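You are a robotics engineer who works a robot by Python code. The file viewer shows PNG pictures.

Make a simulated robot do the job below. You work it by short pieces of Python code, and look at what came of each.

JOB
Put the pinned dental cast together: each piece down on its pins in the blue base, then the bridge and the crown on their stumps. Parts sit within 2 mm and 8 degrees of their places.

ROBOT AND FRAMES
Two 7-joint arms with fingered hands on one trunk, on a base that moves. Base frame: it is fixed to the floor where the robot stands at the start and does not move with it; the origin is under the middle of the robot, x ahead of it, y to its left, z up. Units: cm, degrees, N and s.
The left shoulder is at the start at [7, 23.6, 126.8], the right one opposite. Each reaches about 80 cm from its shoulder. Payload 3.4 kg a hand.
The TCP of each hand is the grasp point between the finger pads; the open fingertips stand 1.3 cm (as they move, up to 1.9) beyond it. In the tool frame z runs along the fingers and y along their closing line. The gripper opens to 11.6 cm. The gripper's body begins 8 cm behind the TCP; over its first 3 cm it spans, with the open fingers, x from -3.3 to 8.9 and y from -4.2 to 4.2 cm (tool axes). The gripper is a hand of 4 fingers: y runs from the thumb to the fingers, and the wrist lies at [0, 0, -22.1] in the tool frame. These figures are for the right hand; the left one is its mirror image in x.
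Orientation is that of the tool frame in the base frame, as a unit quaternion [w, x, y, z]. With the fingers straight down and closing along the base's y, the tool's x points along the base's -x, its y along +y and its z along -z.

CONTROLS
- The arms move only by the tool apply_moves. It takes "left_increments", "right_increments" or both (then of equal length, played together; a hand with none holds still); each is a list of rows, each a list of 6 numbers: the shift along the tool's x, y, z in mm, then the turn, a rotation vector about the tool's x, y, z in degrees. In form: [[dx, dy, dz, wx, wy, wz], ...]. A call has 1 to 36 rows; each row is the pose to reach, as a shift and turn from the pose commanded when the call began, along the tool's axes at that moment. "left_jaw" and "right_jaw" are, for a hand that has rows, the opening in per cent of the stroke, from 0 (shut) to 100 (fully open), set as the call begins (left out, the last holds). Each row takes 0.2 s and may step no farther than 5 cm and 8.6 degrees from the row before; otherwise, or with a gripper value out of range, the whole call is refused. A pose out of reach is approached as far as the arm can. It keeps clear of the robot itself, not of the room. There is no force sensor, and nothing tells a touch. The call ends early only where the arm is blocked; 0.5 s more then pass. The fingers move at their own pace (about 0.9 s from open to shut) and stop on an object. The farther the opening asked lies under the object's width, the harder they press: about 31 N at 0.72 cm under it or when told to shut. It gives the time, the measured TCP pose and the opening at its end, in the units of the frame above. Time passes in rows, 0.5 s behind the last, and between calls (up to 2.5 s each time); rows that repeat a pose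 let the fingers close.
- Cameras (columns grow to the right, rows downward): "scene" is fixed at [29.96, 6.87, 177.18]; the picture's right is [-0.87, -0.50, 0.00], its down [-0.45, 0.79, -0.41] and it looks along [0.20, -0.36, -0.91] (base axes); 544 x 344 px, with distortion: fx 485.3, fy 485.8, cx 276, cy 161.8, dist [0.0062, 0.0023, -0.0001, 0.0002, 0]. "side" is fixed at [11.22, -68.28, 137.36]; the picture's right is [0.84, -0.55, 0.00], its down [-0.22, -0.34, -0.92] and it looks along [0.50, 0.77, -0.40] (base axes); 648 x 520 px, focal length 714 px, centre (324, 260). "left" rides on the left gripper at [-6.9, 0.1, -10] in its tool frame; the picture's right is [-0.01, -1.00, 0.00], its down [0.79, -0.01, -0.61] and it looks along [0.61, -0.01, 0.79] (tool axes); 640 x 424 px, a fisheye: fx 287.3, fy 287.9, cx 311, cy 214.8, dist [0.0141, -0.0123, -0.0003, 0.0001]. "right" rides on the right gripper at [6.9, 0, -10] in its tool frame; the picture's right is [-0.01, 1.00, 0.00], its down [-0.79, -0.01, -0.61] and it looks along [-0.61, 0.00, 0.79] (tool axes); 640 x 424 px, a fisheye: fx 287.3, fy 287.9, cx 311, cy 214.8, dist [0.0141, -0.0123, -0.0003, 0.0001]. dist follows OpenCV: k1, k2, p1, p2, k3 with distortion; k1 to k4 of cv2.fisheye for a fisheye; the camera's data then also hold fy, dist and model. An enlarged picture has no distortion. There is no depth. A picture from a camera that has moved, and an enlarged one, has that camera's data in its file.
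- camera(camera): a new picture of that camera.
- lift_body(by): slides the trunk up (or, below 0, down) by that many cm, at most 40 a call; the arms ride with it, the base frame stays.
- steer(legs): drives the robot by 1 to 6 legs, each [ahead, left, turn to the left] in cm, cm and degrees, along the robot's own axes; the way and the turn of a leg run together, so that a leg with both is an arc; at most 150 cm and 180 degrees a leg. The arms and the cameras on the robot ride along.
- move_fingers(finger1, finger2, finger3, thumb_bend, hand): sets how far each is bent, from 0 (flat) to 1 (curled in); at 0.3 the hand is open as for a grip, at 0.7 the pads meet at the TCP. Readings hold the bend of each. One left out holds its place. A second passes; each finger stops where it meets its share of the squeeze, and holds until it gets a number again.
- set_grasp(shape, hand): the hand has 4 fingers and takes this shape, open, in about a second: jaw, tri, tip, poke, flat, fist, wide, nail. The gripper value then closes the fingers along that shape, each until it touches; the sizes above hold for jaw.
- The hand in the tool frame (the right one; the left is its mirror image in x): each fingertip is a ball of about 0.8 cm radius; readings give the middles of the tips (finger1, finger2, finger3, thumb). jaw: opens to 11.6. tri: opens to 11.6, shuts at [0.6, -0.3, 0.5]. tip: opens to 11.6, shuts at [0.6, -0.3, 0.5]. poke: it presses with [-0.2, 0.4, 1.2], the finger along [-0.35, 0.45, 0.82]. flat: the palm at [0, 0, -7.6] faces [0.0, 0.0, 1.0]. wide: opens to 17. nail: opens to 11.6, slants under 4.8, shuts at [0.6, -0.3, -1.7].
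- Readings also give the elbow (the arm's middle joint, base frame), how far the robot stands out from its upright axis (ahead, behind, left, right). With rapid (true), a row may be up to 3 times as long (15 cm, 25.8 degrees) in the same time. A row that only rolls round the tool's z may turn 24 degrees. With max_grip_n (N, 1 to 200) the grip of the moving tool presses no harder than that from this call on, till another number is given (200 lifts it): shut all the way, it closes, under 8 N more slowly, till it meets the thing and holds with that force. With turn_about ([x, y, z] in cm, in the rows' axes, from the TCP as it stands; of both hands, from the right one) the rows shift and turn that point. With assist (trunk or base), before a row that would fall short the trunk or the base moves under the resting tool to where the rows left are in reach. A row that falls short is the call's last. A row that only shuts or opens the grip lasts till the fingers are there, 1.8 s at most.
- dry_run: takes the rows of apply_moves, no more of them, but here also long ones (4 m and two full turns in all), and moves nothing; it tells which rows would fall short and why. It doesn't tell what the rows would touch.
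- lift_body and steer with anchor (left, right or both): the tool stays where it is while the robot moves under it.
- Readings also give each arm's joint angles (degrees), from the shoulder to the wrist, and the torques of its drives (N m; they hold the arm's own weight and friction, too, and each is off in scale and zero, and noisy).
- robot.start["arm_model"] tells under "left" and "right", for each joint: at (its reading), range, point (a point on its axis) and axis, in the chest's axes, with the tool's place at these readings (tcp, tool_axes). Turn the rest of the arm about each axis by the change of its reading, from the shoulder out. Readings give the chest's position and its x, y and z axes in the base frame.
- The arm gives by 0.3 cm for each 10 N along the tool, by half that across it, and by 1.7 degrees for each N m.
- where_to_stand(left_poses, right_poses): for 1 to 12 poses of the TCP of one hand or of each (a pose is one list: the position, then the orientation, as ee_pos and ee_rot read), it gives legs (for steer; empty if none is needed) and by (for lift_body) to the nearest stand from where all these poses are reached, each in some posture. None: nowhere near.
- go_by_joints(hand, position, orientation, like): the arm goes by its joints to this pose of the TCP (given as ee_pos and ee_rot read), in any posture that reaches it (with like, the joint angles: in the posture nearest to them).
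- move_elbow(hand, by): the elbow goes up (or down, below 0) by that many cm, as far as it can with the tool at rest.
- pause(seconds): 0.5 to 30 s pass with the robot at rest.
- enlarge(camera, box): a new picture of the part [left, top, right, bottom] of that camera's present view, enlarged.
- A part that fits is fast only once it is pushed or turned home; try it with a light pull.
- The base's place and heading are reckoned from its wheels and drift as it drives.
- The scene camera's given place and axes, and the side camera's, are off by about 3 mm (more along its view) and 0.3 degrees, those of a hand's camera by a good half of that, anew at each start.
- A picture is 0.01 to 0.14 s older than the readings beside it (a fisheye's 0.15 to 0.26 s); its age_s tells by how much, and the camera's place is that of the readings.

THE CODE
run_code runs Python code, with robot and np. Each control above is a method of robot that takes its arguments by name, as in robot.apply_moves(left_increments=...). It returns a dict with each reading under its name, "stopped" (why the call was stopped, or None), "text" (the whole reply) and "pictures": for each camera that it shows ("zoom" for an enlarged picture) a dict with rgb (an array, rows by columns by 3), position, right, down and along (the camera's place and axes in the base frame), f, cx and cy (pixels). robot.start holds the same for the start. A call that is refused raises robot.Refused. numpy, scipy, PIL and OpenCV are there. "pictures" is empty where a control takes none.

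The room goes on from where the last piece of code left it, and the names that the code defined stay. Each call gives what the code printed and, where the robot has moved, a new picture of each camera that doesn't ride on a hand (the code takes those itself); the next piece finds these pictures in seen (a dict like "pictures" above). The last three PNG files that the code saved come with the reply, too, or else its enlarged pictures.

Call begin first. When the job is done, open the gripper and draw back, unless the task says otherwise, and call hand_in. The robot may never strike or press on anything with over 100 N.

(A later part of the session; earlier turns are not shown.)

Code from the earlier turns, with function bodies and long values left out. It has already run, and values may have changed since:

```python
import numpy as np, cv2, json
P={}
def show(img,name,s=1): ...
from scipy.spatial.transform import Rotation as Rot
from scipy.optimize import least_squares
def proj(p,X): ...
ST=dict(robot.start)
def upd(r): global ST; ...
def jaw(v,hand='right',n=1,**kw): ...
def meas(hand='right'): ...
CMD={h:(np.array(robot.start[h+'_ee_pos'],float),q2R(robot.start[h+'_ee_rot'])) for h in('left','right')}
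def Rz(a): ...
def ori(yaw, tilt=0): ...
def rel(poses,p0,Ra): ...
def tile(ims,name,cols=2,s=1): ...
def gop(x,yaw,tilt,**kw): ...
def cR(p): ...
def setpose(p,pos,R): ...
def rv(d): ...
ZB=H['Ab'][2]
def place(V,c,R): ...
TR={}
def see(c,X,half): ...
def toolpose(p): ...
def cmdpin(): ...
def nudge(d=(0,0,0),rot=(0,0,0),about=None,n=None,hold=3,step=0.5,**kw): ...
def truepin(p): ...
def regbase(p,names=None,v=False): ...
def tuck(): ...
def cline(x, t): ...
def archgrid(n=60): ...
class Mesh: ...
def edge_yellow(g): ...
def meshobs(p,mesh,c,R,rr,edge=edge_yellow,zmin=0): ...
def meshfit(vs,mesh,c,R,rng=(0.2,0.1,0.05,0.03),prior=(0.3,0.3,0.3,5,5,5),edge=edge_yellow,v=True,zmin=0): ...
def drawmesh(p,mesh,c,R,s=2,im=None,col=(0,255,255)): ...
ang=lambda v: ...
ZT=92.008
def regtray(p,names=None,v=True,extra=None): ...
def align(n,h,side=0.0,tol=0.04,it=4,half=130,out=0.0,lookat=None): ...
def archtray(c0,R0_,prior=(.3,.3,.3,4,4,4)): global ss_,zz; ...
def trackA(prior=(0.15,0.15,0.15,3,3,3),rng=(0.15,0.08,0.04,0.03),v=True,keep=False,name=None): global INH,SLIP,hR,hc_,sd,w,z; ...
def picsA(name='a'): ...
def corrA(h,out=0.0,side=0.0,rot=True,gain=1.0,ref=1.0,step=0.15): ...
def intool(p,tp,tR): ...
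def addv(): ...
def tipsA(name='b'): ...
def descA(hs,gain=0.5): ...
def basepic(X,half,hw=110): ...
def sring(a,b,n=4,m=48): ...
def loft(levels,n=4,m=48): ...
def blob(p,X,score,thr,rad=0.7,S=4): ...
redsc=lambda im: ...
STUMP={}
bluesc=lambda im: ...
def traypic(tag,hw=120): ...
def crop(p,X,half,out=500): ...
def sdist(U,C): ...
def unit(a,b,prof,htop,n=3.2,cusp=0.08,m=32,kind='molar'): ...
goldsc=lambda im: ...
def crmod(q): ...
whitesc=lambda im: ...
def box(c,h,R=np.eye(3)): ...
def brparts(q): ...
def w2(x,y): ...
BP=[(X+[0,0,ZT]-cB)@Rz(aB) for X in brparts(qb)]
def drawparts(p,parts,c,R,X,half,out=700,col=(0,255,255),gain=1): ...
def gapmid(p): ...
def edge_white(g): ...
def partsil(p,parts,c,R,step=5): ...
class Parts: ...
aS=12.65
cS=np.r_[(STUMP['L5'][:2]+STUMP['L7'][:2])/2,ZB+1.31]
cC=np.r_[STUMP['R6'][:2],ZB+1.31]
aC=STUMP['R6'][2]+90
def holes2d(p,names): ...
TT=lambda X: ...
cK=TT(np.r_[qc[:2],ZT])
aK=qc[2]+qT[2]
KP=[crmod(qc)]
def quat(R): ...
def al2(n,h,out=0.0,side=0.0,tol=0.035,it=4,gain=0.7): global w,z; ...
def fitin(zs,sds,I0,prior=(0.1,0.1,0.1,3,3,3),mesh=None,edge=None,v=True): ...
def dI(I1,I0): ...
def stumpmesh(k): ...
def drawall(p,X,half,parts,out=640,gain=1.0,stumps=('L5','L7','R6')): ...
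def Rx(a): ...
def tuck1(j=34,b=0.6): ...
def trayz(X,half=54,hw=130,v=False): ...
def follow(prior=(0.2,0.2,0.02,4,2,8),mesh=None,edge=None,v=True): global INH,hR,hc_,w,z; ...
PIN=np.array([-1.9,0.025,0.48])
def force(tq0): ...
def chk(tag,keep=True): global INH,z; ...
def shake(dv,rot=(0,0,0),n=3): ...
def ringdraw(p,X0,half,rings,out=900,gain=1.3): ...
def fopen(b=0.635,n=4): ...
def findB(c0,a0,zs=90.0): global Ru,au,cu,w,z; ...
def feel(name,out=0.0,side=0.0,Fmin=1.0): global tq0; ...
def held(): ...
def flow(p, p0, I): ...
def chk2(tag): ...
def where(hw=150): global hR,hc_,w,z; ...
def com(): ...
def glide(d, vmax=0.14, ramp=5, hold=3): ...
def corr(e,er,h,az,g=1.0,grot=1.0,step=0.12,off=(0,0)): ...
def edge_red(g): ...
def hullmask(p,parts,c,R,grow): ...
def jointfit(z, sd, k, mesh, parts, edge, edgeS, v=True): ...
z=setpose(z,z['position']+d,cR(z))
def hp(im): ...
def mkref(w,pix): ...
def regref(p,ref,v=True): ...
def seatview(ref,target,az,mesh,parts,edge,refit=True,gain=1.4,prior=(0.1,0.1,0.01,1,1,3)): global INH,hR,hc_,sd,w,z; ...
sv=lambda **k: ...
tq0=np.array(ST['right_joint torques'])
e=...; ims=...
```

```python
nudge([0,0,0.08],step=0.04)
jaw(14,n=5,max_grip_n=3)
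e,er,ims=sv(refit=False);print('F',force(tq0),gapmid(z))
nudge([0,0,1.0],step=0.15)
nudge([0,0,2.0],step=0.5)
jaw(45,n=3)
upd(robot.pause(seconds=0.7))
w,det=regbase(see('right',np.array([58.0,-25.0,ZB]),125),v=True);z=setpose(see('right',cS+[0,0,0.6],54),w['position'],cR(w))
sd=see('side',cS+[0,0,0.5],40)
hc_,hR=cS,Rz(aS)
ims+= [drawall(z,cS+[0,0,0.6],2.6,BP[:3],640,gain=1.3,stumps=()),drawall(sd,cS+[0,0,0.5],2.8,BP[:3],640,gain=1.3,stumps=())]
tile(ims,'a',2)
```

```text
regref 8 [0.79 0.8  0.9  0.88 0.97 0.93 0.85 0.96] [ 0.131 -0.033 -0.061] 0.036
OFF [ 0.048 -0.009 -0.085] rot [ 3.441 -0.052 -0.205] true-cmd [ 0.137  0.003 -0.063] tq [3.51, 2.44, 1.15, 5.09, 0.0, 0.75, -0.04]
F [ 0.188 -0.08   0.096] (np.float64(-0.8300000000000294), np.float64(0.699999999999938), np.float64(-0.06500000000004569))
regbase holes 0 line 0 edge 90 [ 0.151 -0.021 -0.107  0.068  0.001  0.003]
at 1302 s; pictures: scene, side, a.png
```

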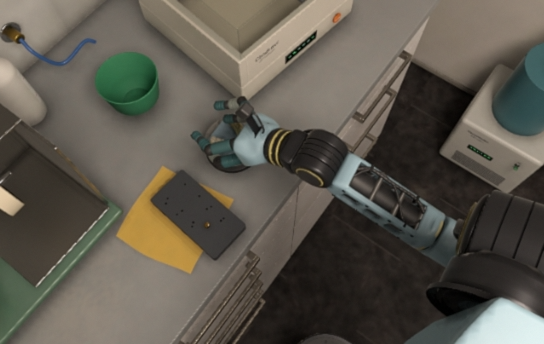

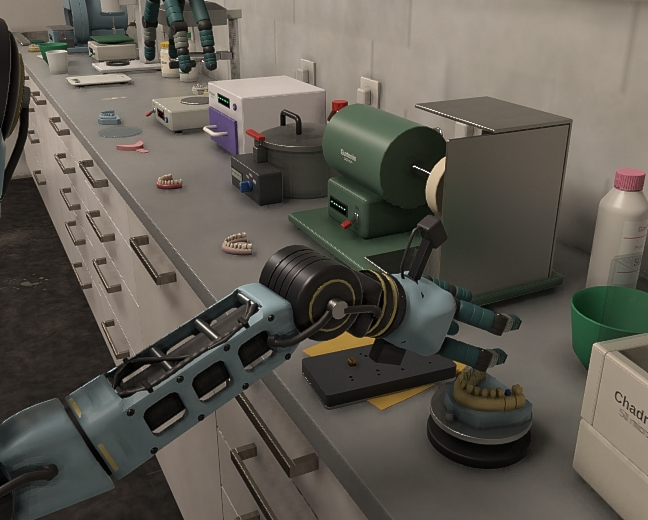

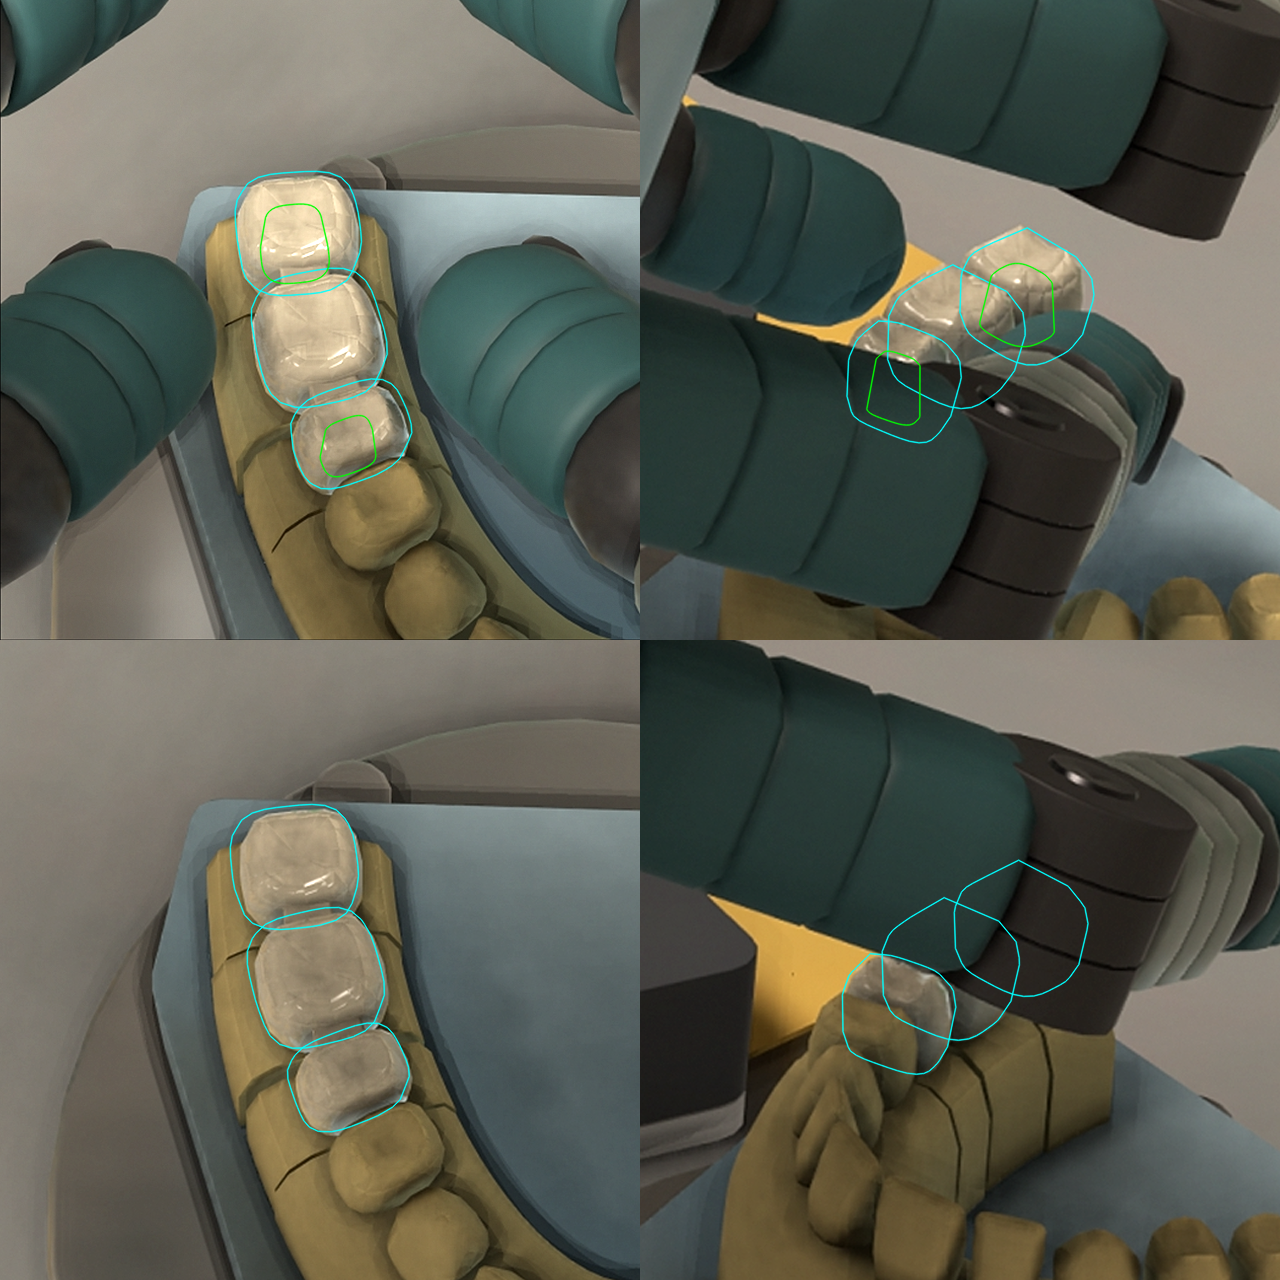

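```python
TL=-60
def posefor(x,az,tl=None,roll=0):
    R=ori(180+az,TL if tl is None else tl);R=rv(Rz(az)@[roll,0,0])@R;return np.array(x,float)-R@PIN,R
p0,Ra=CMD['right']
ps=[posefor(cC+[0,0,3.5],aC),posefor(cC+[0,0,0.5],aC),posefor(cC+[0,0,3.5],aC),posefor(cK+[0,0,8],aC),posefor(cK+[0,0,0.8],aC),posefor([55,-14.2,92.5],-15,roll=14)]
print(robot.dry_run(right_increments=rel(ps,p0,Ra))['text'][:900])
print(cmdpin(),ST['right_joint angles'],ST['right_elbow'])
```

```text
every row is in reach
right fingertips at the last pose, as now bent (base frame): [[55.8, -18.6, 94.9], [54.2, -17.4, 91.6], [55.9, -11.0, 93.3], [57.6, -12.3, 96.5]]
[ 59.181 -22.941 100.033] [-18.1, 14.2, 8.9, 126.2, 14.5, -43.3, 92.6] [9.74, -22.79, 103.79]
at 1302 s; pictures: scene, side
```

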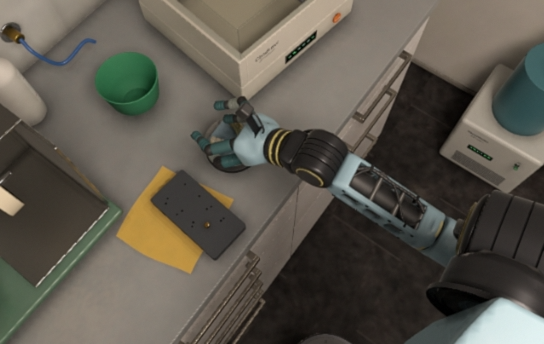

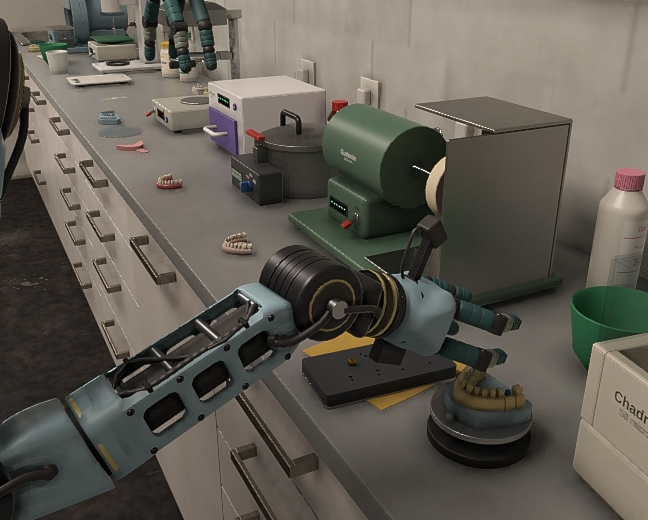

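```python
jaw(35,n=2)
gop(cC+[0,0,3.6],180+aC,TL,step=0.8,hold=3)
gop(cC+[0,0,2.5],180+aC,TL,step=0.5,hold=3)
upd(robot.pause(seconds=0.8))
w,det=regbase(see('right',np.array([58.0,-26.5,ZB]),125),v=True);z=setpose(see('right',cC+[0,0,0.6],54),w['position'],cR(w))
sd=see('side',cC+[0,0,0.5],60)
hc_,hR=cC,Rz(aC)
print(ST['right_joint angles'],ST['right_elbow'],truepin(z)-cC)
tile([drawall(z,cC+[0,0,0.6],2.6,KP,640,gain=1.4),drawall(sd,cC+[0,0,0.5],4.5,KP,640,gain=1.3)],'a')
show(np.clip(w['rgb']*1.5,0,255).astype(np.uint8),'b',1.5)
```

```text
right at [ 59.73 -28.14 102.04] err [0.161 0.168 0.019] [0.005 0.106 0.205] q [-9.5, 1.7, 11.7, 125.3, -6.3, -57.1, 100.8]
right at [ 59.72 -28.25 100.79] err [ 0.151  0.058 -0.131] [0.047 0.098 0.359] q [-10.5, 2.1, 11.5, 123.8, -6.6, -54.8, 101.7]
regbase holes 0 line 0 edge 127 [-0.03  -0.031  0.098  0.186  0.054  0.033]
[-10.5, 2.1, 11.5, 123.8, -6.5, -54.8, 101.7] [12.87, -17.56, 102.33] [ 0.102 -0.016  2.459]
at 1308 s; pictures: scene, side, a.png, b.png
```

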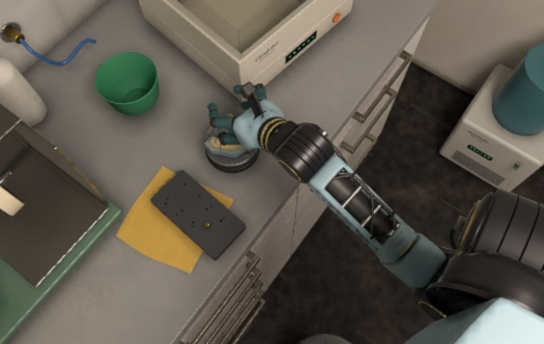

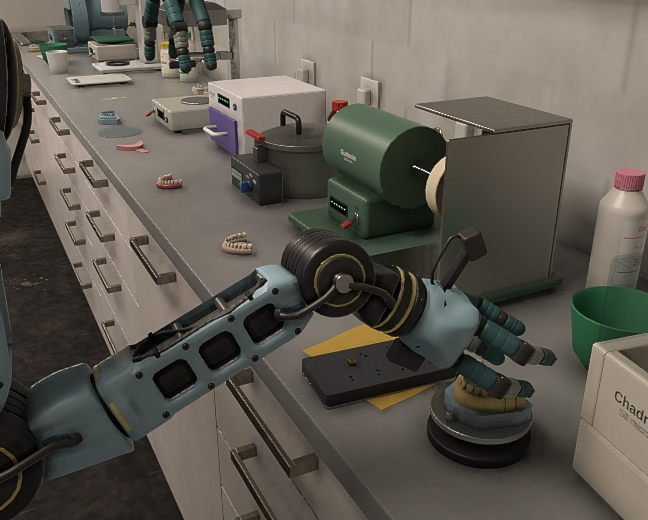

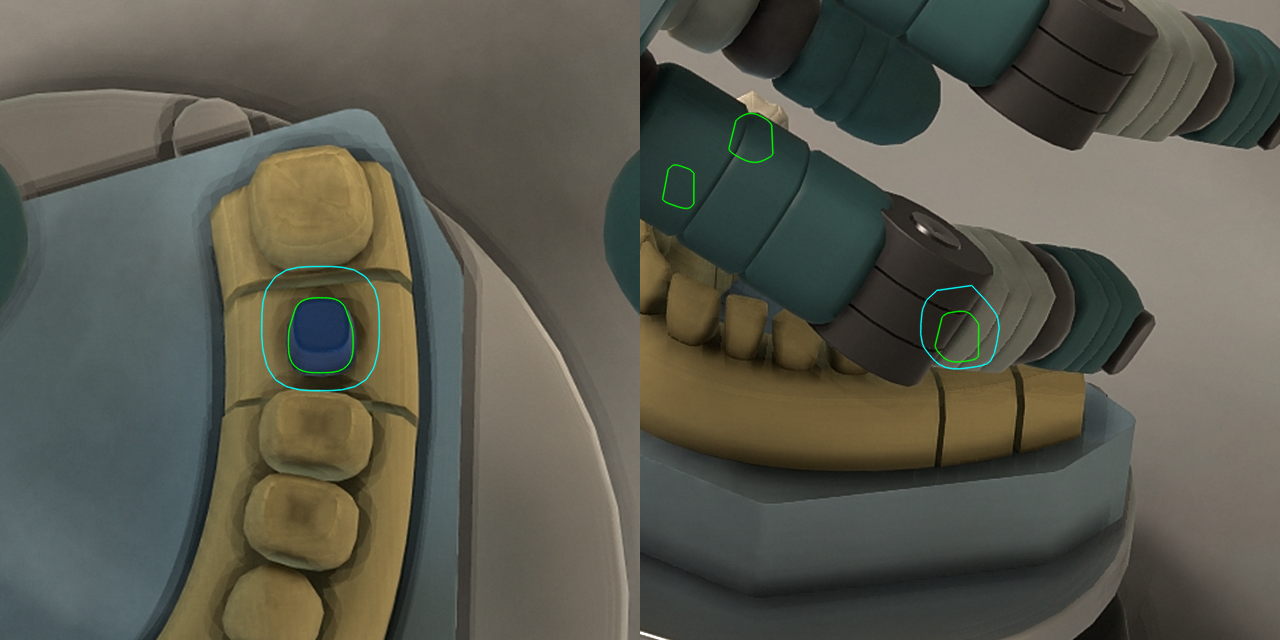

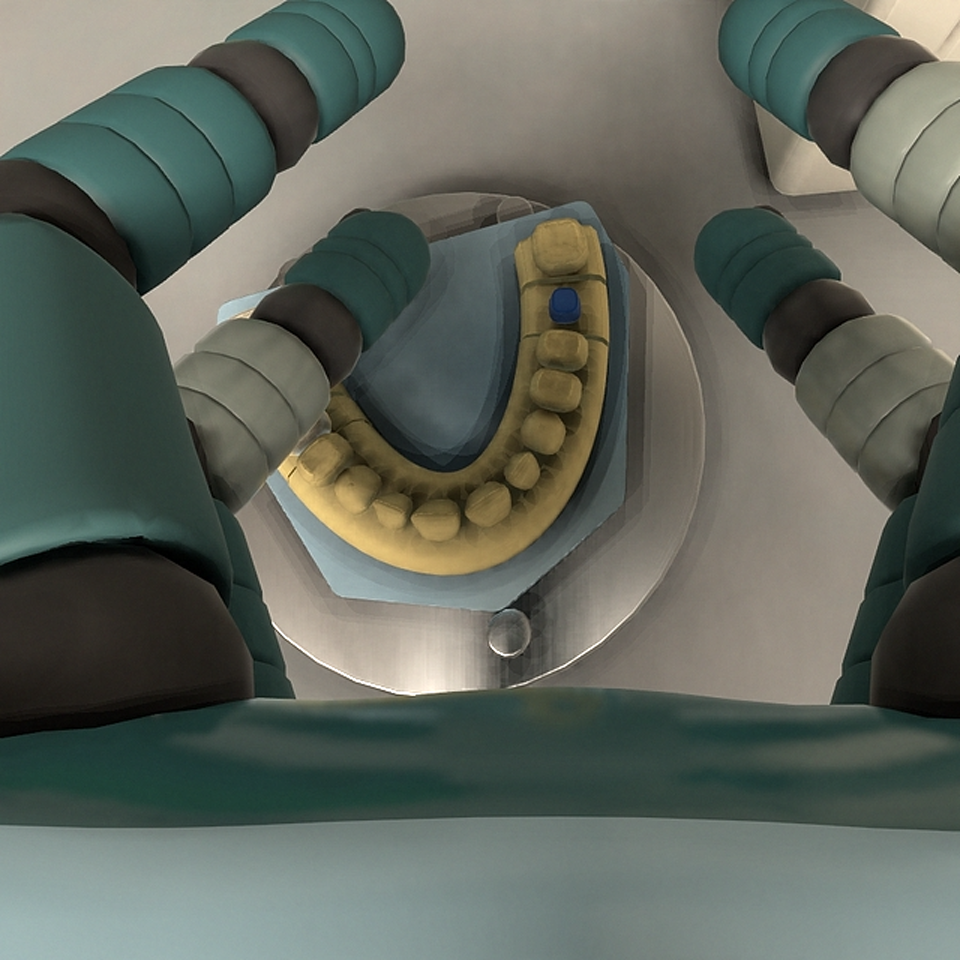

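```python
px=lambda a,b:(a/1.5,b/1.5)
REFC=mkref(w,[(px(556,392),97.2,0.4),(px(543,432),97.2,0.45),(px(522,470),97.2,0.45),(px(489,503),97.2,0.5),(px(436,520),97.2,0.5),(px(393,512),97.2,0.45),(px(338,592),ZB,0.5),(px(510,632),95.0,0.7),(px(622,503),ZB,0.5),(px(590,207),ZB,0.4)])
P['refC_w']=w;P['refC_z']=z
print(STUMP)
gop(cC+[0,0,5],180+aC,TL,step=1.0,hold=1)
gop(cK+[0,0,9],180+aC,TL,step=1.5,hold=1)
gop(cK+[0,0,2.5],180+aC,TL,step=1.0,hold=3)
upd(robot.pause(seconds=0.8))
z,w=trayz(cK+[0,0,0.4],54,v=True);sd=see('side',cK+[0,0,0.4],30)
print(ST['right_joint angles'],ST['right_elbow'])
g=lambda im,k=2.0:np.clip(255*(im/255.)**(1/k),0,255).astype(np.uint8)
tile([g(crop(z,cK+[0,0,.45],1.0,640)[0]),drawparts(z,KP,cK,Rz(aK),cK+[0,0,.45],1.0,640,gain=1.5),g(crop(sd,cK+[0,0,.45],1.5,640)[0],1.5),w['rgb']],'a')
```

```text
{'L5': array([ 58.467, -23.164, 110.713,   0.223,   0.147,   0.186,   0.121,   1.848,   3.194]), 'L7': array([ 60.354, -22.74 ,  95.212,   0.295,   0.281,   0.244,   0.228,   1.821,   3.005]), 'R6': array([  59.057,  -28.151, -109.756,    0.272,    0.27 ,    0.223,    0.232,    1.827,    3.042])}
right at [ 59.6  -28.43 103.32] err [ 0.031 -0.122 -0.101] [0.005 0.106 0.205] q [-8.5, 2.4, 11.8, 126.9, -5.8, -59.8, 100.6]
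right at [ 54.15  -9.43 102.92] err [0.12  0.005 0.027] [-0.036  0.113  0.051] q [-19.1, -6.0, -25.2, 131.9, -48.3, -65.5, 124.9]
right at [54.06 -9.37 96.45] err [0.03  0.065 0.057] [0.062 0.096 0.107] q [-22.3, -3.6, -23.0, 122.6, -51.1, -55.8, 135.3]
regtray 9 0.045 [-0.024  0.053 -0.068  0.029 -0.007  0.099]
[-22.3, -3.6, -23.0, 122.6, -51.1, -55.8, 135.3] [7.27, -12.79, 103.5]
at 1315 s; pictures: scene, side, a.png
```

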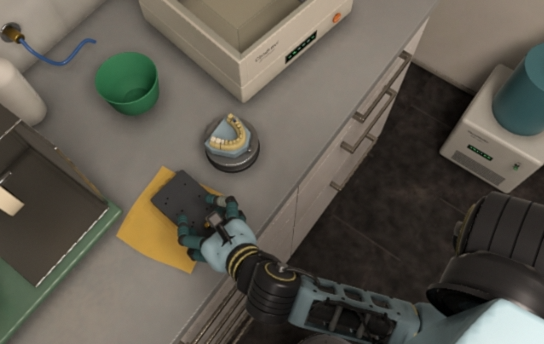

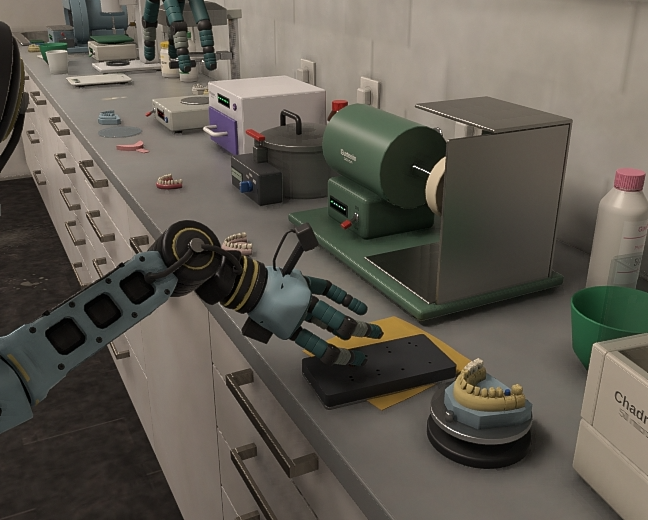

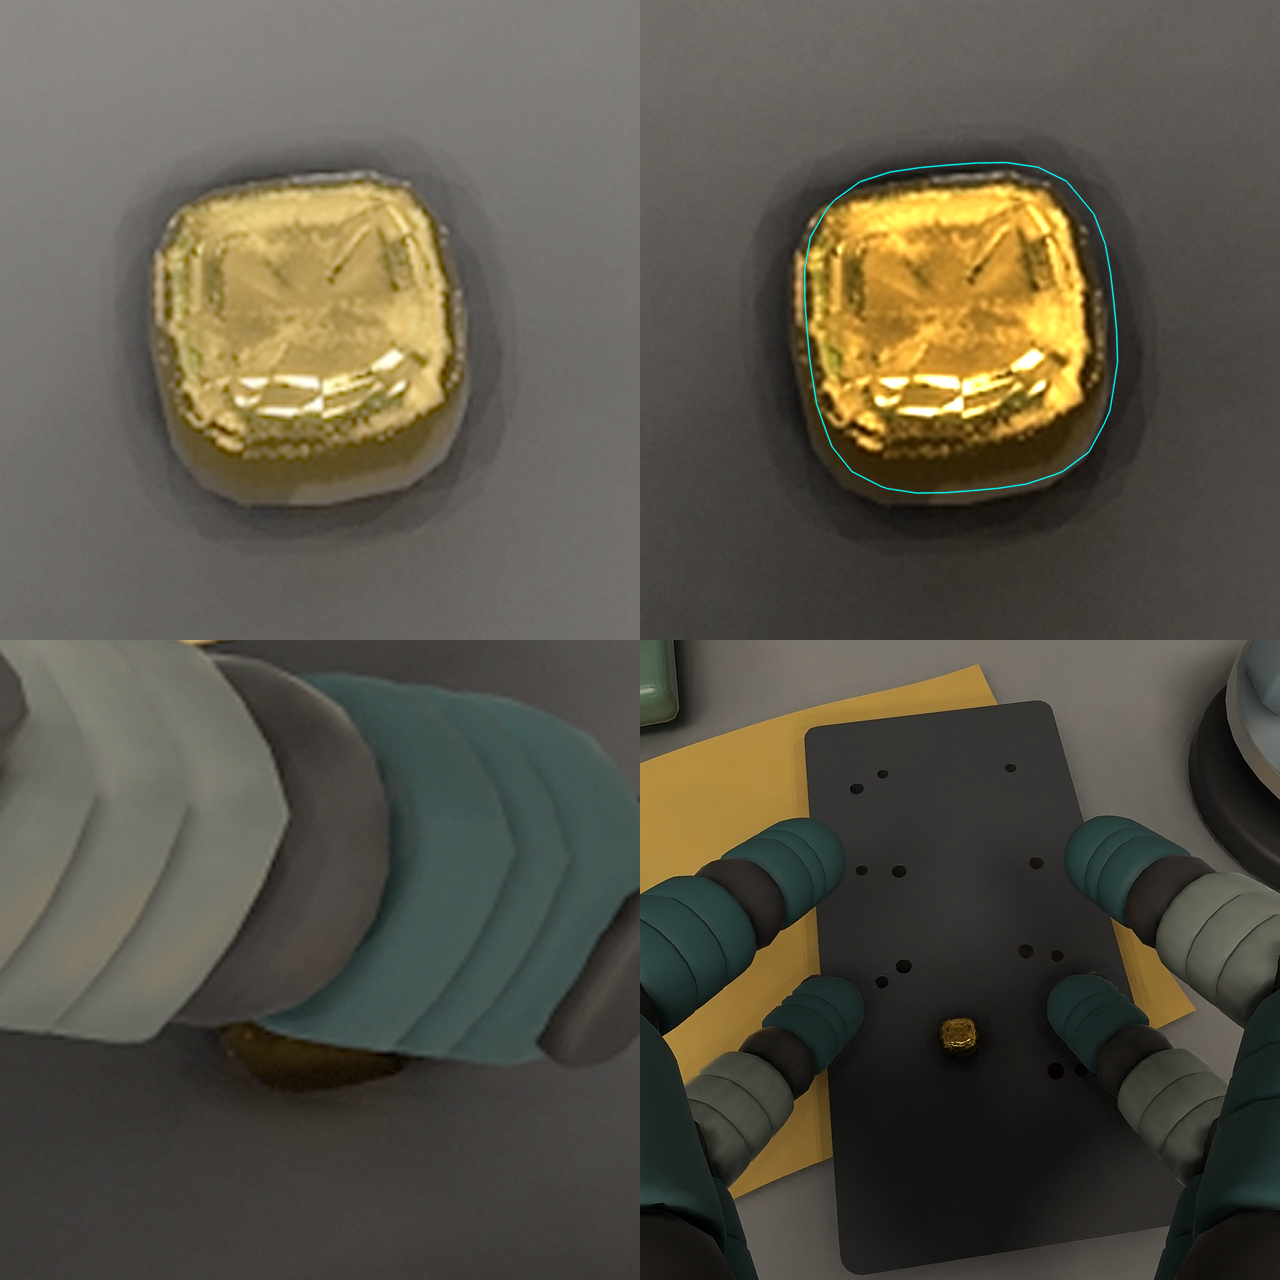

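```python
def edge_gold(g):
    # outermost clear colour step whose inside is golden and whose outside is not a finger
    n=len(g);y=(g[:,0]-g[:,2])/(g.sum(1)+20)
    if y[:3].mean()<0.07: return None
    fing=((g[:,1]-g[:,0])/(g.sum(1)+10)>0.03)
    ins=np.where(y>0.075)[0];k=ins.max()
    if k>=n-4: return None
    L=np.log(g+12);dg=np.r_[0,0,np.linalg.norm(L[4:]-L[:-4],axis=1),0,0];lo,hi=max(2,k-5),min(n-2,k+7)
    i=lo+np.argmax(dg[lo:hi])
    if fing[min(n-1,i+6)]: return None
    return i
KM=Parts(KP)
cK2,RK=meshfit([z],KM,cK,Rz(aK),(0.12,0.06,0.03,0.03),(0.3,0.3,0.002,0.1,0.1,10),edge=edge_gold);print(cK2,np.degrees(Rot.from_matrix(RK).as_rotvec()))
o=meshobs(z,KM,cK2,RK,0.04,edge_gold);X,U,N=[np.array(a) for a in zip(*o)]
f=lambda d:((proj(z,place(X*[d[3],d[4],1],cK2+[d[0],d[1],0],Rz(d[2])@RK))-U)*N).sum(1)/0.008
s=least_squares(f,[0,0,0,1,1],loss='soft_l1');print(s.x,np.array(KP[0]).max(0)*2)
im,M=crop(z,cK+[0,0,.45],1.0,640);im=g(im)
for u in U: cv2.circle(im,tuple((M@np.r_[u,1]).astype(int)),2,(255,0,0),-1)
tile([im,drawparts(z,KP,cK2,RK,cK+[0,0,.45],1.0,640,gain=1.5),g(crop(P['cr_top'],np.array(cK)+[0,0,.45],2.0,640)[0]),g(crop(P['refC_z'],np.array([60.0,-28.4,97.1]),1.0,640)[0],1.3)],'a')
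Y=np.array(KP[0])
for h in np.unique(Y[:,2].round(2)):
    m=np.abs(Y[:,2]-h)<0.006;print(h,m.sum(),Y[m,:2].max(0).round(3))
```

```text
meshfit [(80, -0.006, 0.007)]
[53.495 -9.23  92.008] [  0.002   0.005 -13.913]
[-0.004 -0.001 -0.62   1.013  1.015] [0.949 0.96  1.732]
0.0 32 [0.424 0.429]
0.15 32 [0.458 0.464]
0.32 32 [0.471 0.477]
0.5 32 [0.474 0.48 ]
0.66 32 [0.443 0.448]
0.77 32 [0.358 0.362]
0.87 4 [0.266 0.27 ]
at 1315 s; pictures: a.png
```

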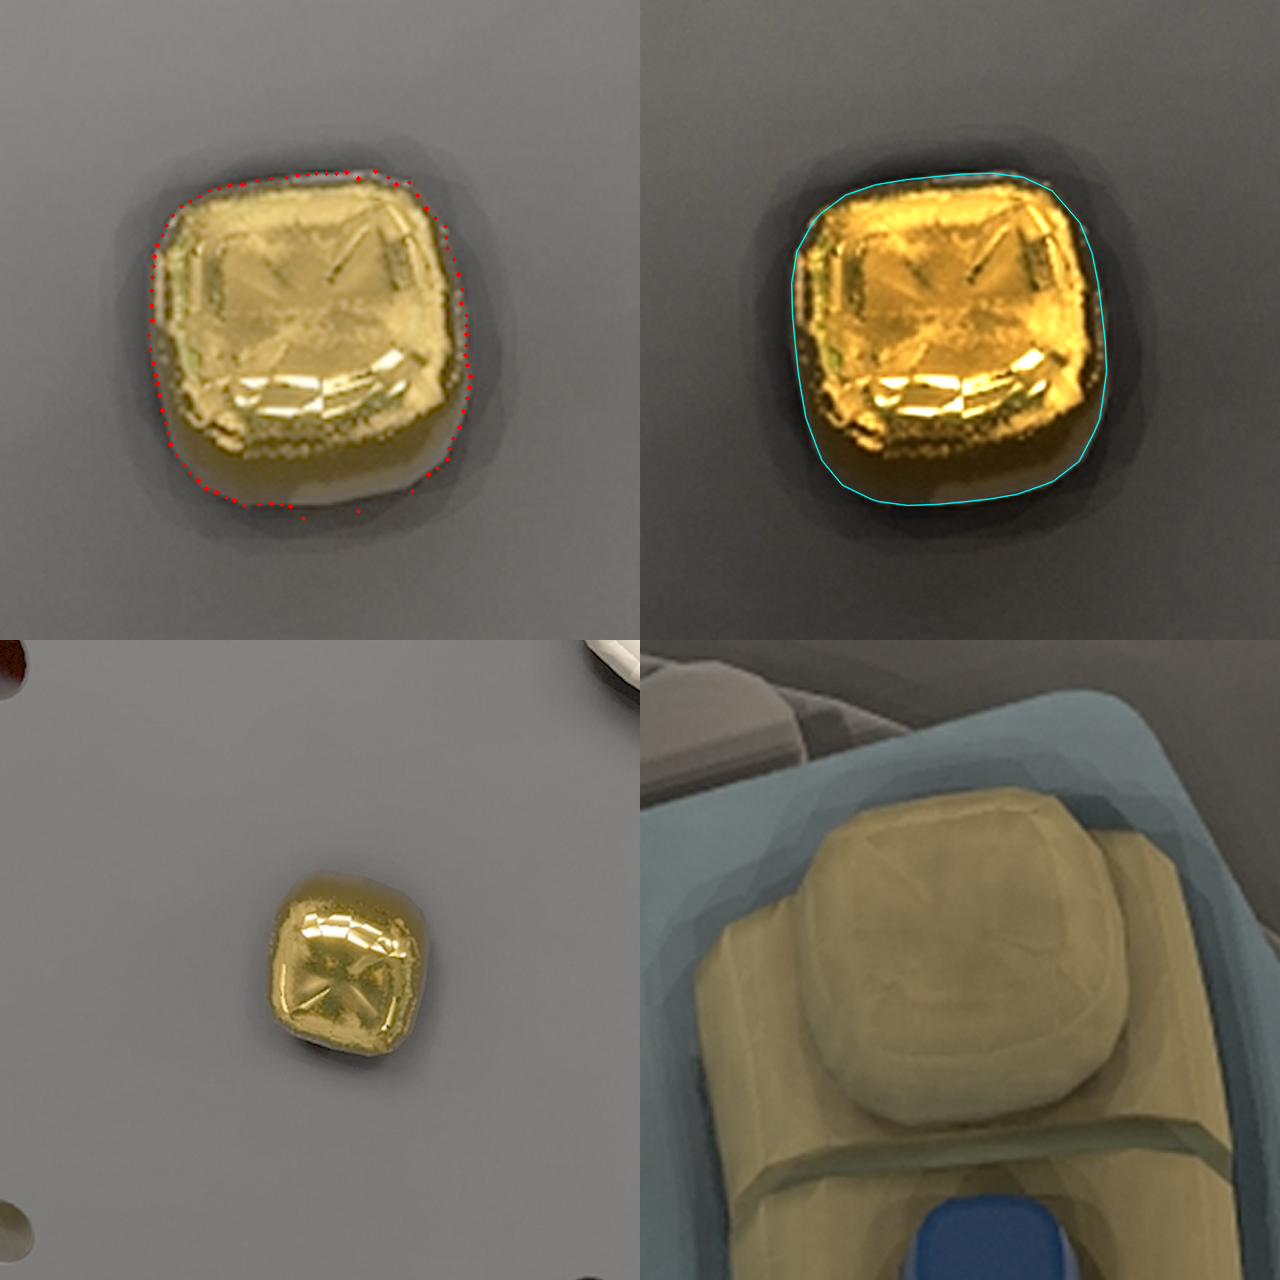

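```python
cK=cK2;aK=-14.3;TL=-66
KP=[np.array(KP[0])*[1.008,1.008,1]];KM=Parts(KP)
aH=-17.5
TR['crown']=(cK,aH)
jaw(16,n=3)
gop(cK+[0,0,2.0],180+aH,TL,step=0.5,hold=3)
d=al2('crown',1.0,it=4,tol=0.03)
tq0=np.array(ST['right_joint torques'])
for i in range(6):
    nudge(Rz(aH)@[-0.5*d[0],-0.5*d[1],-0.055],step=0.05);d=al2('crown',0,it=1);F=force(tq0);print('   F',F.round(2),np.round(gapmid(z),2))
    if F[2]>0.35 or d[2]<0.77: break
sd=see('side',cK+[0,0,0.4],40)
tile([drawparts(z,KP,cK,Rz(aK),cK+[0,0,.45],2.2,640,gain=1.5),g(crop(sd,cK+[0,0,.45],3,640)[0],1.5)],'a')
```

```text
right at [53.97 -9.23 96.04] err [0.148 0.077 0.101] [0.093 0.084 0.277] q [-25.2, -1.0, -23.1, 120.6, -58.1, -47.5, 143.3]
pinch in part frame [0.017 0.099 2.079] read h 2.11 cmd 2.0 tq [2.09, -2.31, -1.33, 5.13, -0.43, 0.45, -0.03]
pinch in part frame [0.049 0.065 0.936] read h 0.88 cmd 0.92 tq [2.05, -2.26, -1.35, 5.14, -0.43, 0.44, -0.03]
pinch in part frame [-0.009  0.023  0.991] read h 1.03 cmd 0.97 tq [1.93, -2.3, -1.29, 5.12, -0.44, 0.41, -0.03]
pinch in part frame [-0.002 -0.019  0.927] read h 0.88 cmd 0.91 tq [1.91, -2.05, -1.28, 5.13, -0.45, 0.43, -0.03]
   F [-0.1   0.06  0.04] [-0.93  0.94  0.01]
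pinch in part frame [-0.     0.007  0.893] read h 0.84 cmd 0.86 tq [1.9, -2.05, -1.28, 5.13, -0.45, 0.42, -0.04]
   F [-0.04  0.07  0.02] [-0.93  0.94  0.01]
pinch in part frame [-0.002 -0.034  0.795] read h 0.74 cmd 0.8 tq [1.68, -2.23, -1.39, 4.81, -0.34, 0.33, -0.02]
   F [ 0.16 -0.12  0.62] [-0.93  0.94  0.01]
at 1329 s; pictures: scene, side, a.png
```

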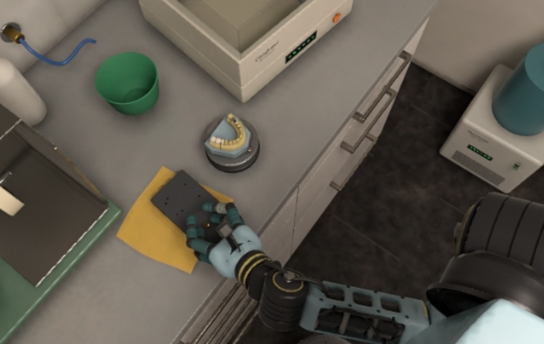

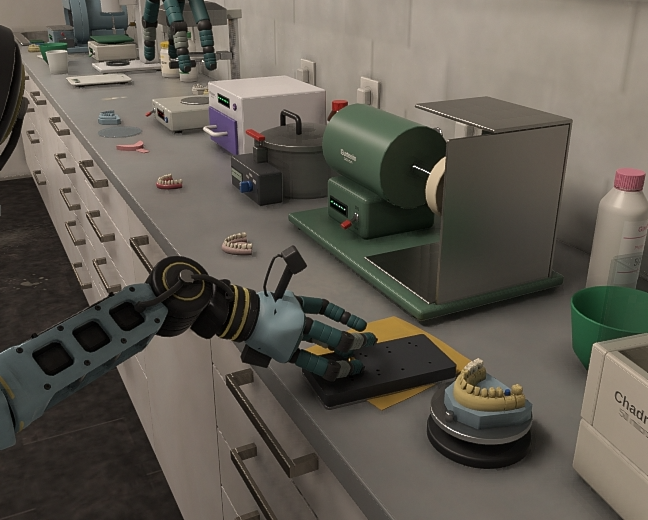

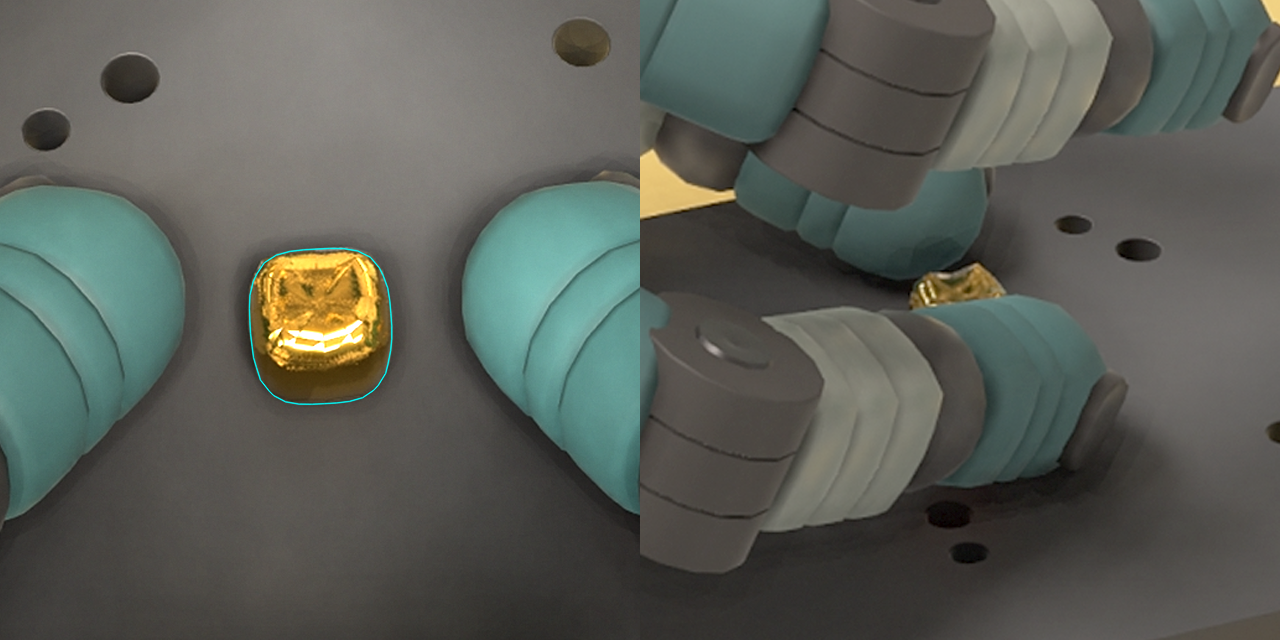

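```python
jaw(0,n=7,max_grip_n=3)
upd(robot.pause(seconds=0.6))
z,w=trayz(cK+[0,0,0.4],54);sd=see('side',cK+[0,0,0.4],40)
print(gapmid(z),ST['right_fingertips'],Rz(aH).T@(truepin(z)-cK),force(tq0))
c_,R_=meshfit([z],KM,cK,Rz(aK),(0.15,0.08,0.04,0.03),(0.3,0.3,0.005,1,1,8),edge=edge_gold);print(c_-cK,np.degrees(Rot.from_matrix(R_).as_rotvec()))
tile([drawparts(z,KP,c_,R_,cK+[0,0,.45],1.8,640,gain=1.5),drawparts(sd,KP,c_,R_,cK+[0,0,.45],2.5,640,gain=1.8)],'a')
```

```text
(np.float64(-0.24500000000004185), np.float64(0.3049999999999464), np.float64(0.029999999999952287)) [[2.04, 0.72, 0.39], [-1.97, 1.09, 0.45], [-1.87, -1.02, 0.54], [1.86, -0.72, 0.46]] [-0.03  -0.029  0.85 ] [ 0.635 -0.023  1.638]
meshfit [(44, -0.0, 0.01)]
[ 0.015 -0.036 -0.   ] [ -0.013  -0.056 -15.414]
at 1331 s; pictures: scene, side, a.png
```

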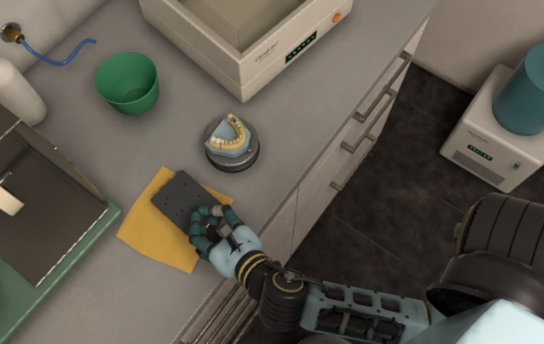

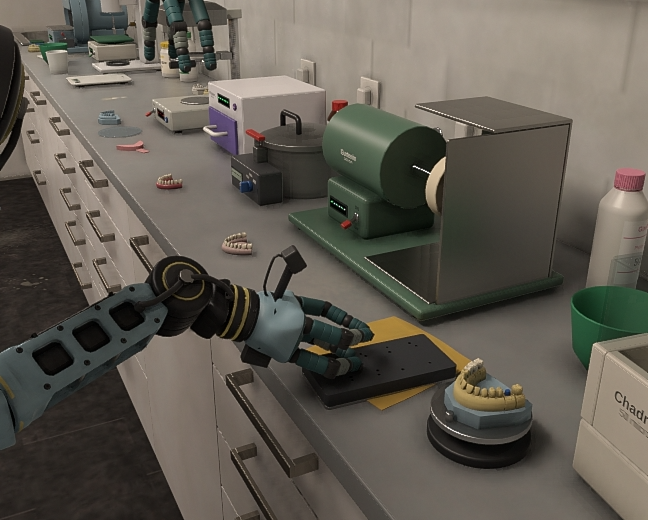

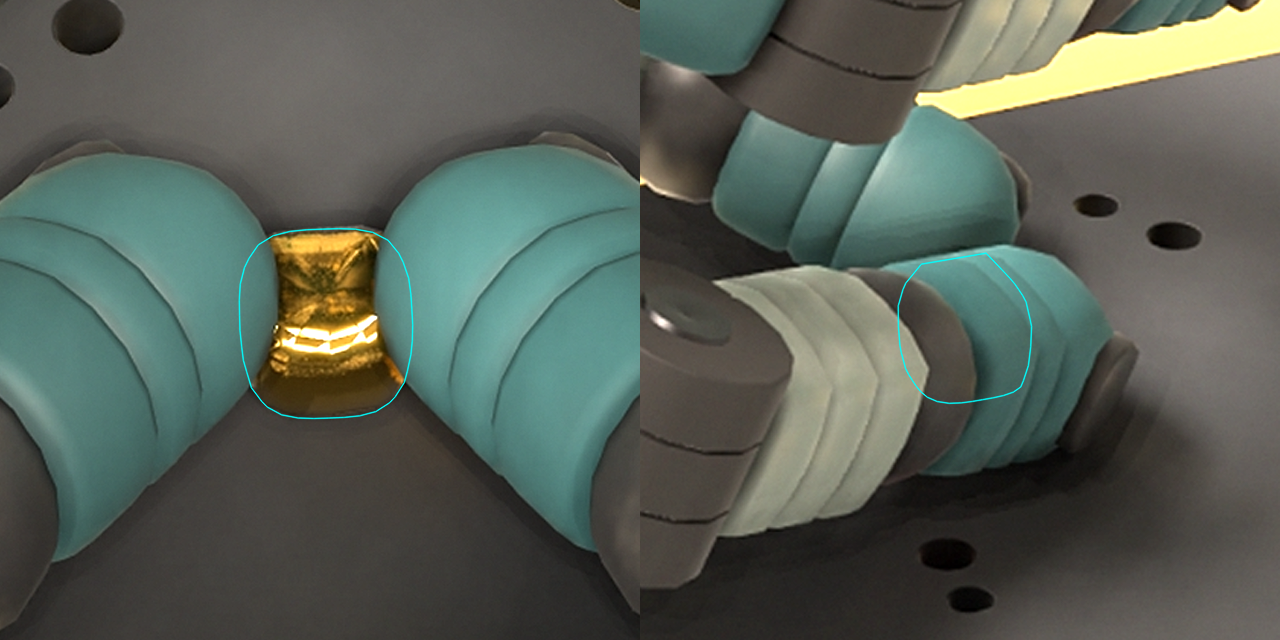

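```python
tp,tR=toolpose(z);INH=(tR.T@(c_-tp),tR.T@R_);INH0=INH;Zlift=z
def chkK(tag,prior=(0.1,0.1,0.01,1,1,5),keep=False):
    global z,w,INH,hc_,hR
    upd(robot.pause(seconds=0.6));tp,tR=meas();X=tp+tR@INH[0];z,w=trayz(X+[0,0,.4],54)
    I=fitin([z],[],INH,prior=prior,mesh=KM,edge=edge_gold,v=False);tp,tR=toolpose(z);hc_,hR=tp+tR@I[0],tR@I[1];gm=gapmid(z)
    print(tag,dI(I,INH0),'gap',round(gm[1]-gm[0],3),round(gm[2],3),'crown',hc_,'az',round(np.degrees(np.arctan2(hR[1,0],hR[0,0])),1),'pinch h',round(truepin(z)[2]-ZT,3))
    if keep: INH=I
    return drawparts(z,KP,tp+tR@INH0[0],tR@INH0[1],tp+tR@INH0[0]+[0,0,.45],1.3,500,gain=1.5)
glide([0,0,0.35],0.05,3)
ims=[chkK('lift')]
upd(robot.pause(seconds=3));ims.append(chkK('wait'))
sd=see('side',cK+[0,0,0.4],40);ims.append(drawparts(sd,KP,hc_,hR,cK+[0,0,.45],2.2,500,gain=1.8))
tile(ims,'a',3)
```

```text
Traceback (most recent call last):
  File "code185", line 5, in chkK
    I=fitin([z],[],INH,prior=prior,mesh=KM,edge=edge_gold,v=False);tp,tR=toolpose(z);hc_,hR=tp+tR@I[0],tR@I[1];gm=gapmid(z)
  File "code115", line 3, in fitin
    return meshfit(V,BM if mesh is None else mesh,I0[0],I0[1],(0.12,0.06,0.03,0.03),prior,edge=edge_white if edge is None else edge,zmin=-1e9,v=v)
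  File "code74", line 63, in meshfit
    d=least_squares(f,d,x_scale=[.1]*3+[3]*3).x;c,R=c0+d[:3],rv(d[3:])@R0_
      ~~~~~~~~~~~~~^^^^^^^^^^^^^^^^^^^^^^^^^^
  File "code74", line 62, in f
    e=np.concatenate(err(d))/sg;return np.r_[np.sign(e)*np.sqrt(np.log1p(e*e))*0.5,d/np.array(prior)]
      ~~~~~~~~~~~~~~^^^^^^^^
ValueError: need at least one array to concatenate
at 1335 s; pictures: scene, side, 2268_zoom.png, 2269_zoom.png
```

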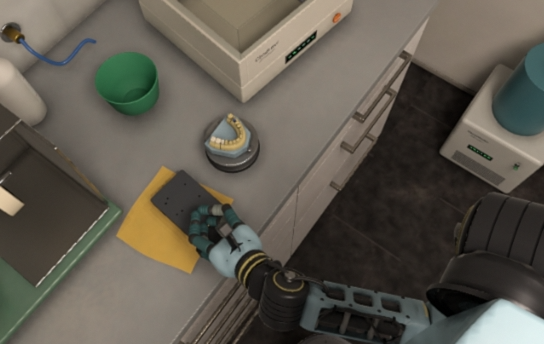

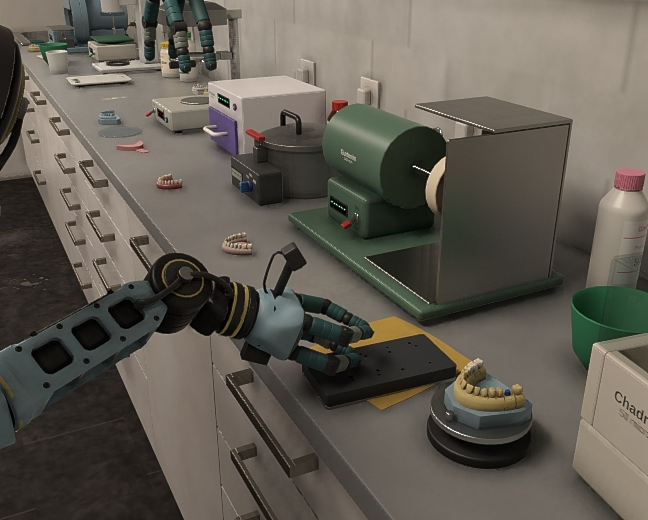

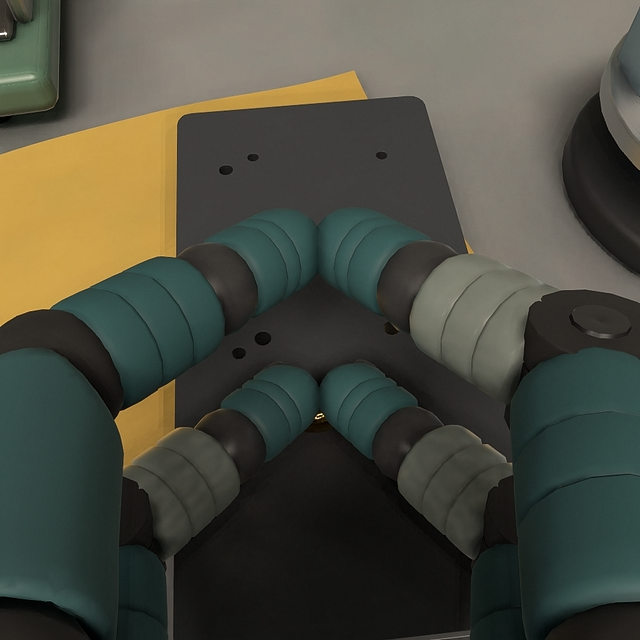

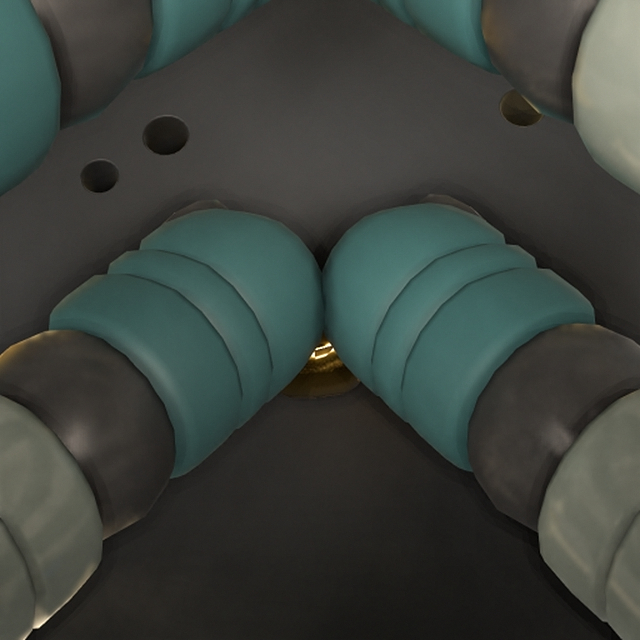

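```python
jaw(16,n=4,max_grip_n=3)
def findK(c0,a0,zs=None):
    global z,w,cK,aK
    upd(robot.pause(seconds=0.7));z,w=trayz(np.array(c0)+[0,0,.4],54,150)
    c,R=meshfit([z],KM,np.r_[c0[:2],ZT if zs is None else zs],Rz(a0),(0.25,0.12,0.06,0.03,0.03),(0.4,0.4,0.002,0.1,0.1,10),edge=edge_gold)
    cK=c;aK=np.degrees(np.arctan2(R[1,0],R[0,0]));print('crown',cK,aK);TR['crown']=(cK,aH)
    return drawparts(z,KP,cK,R,cK+[0,0,.45],2.0,500,gain=1.5)
im=findK(cK,aK)
tile([im]+[cv2.resize(P[k]['rgb'],(500,500)) for k in('nail24','nailo24','nail12','nailo12','nailo0')],'a',3)
```

```text
meshfit [(89, 0.001, 0.007)]
crown [53.448 -9.176 92.008] -14.504950481317545
at 1337 s; pictures: scene, side, a.png
```

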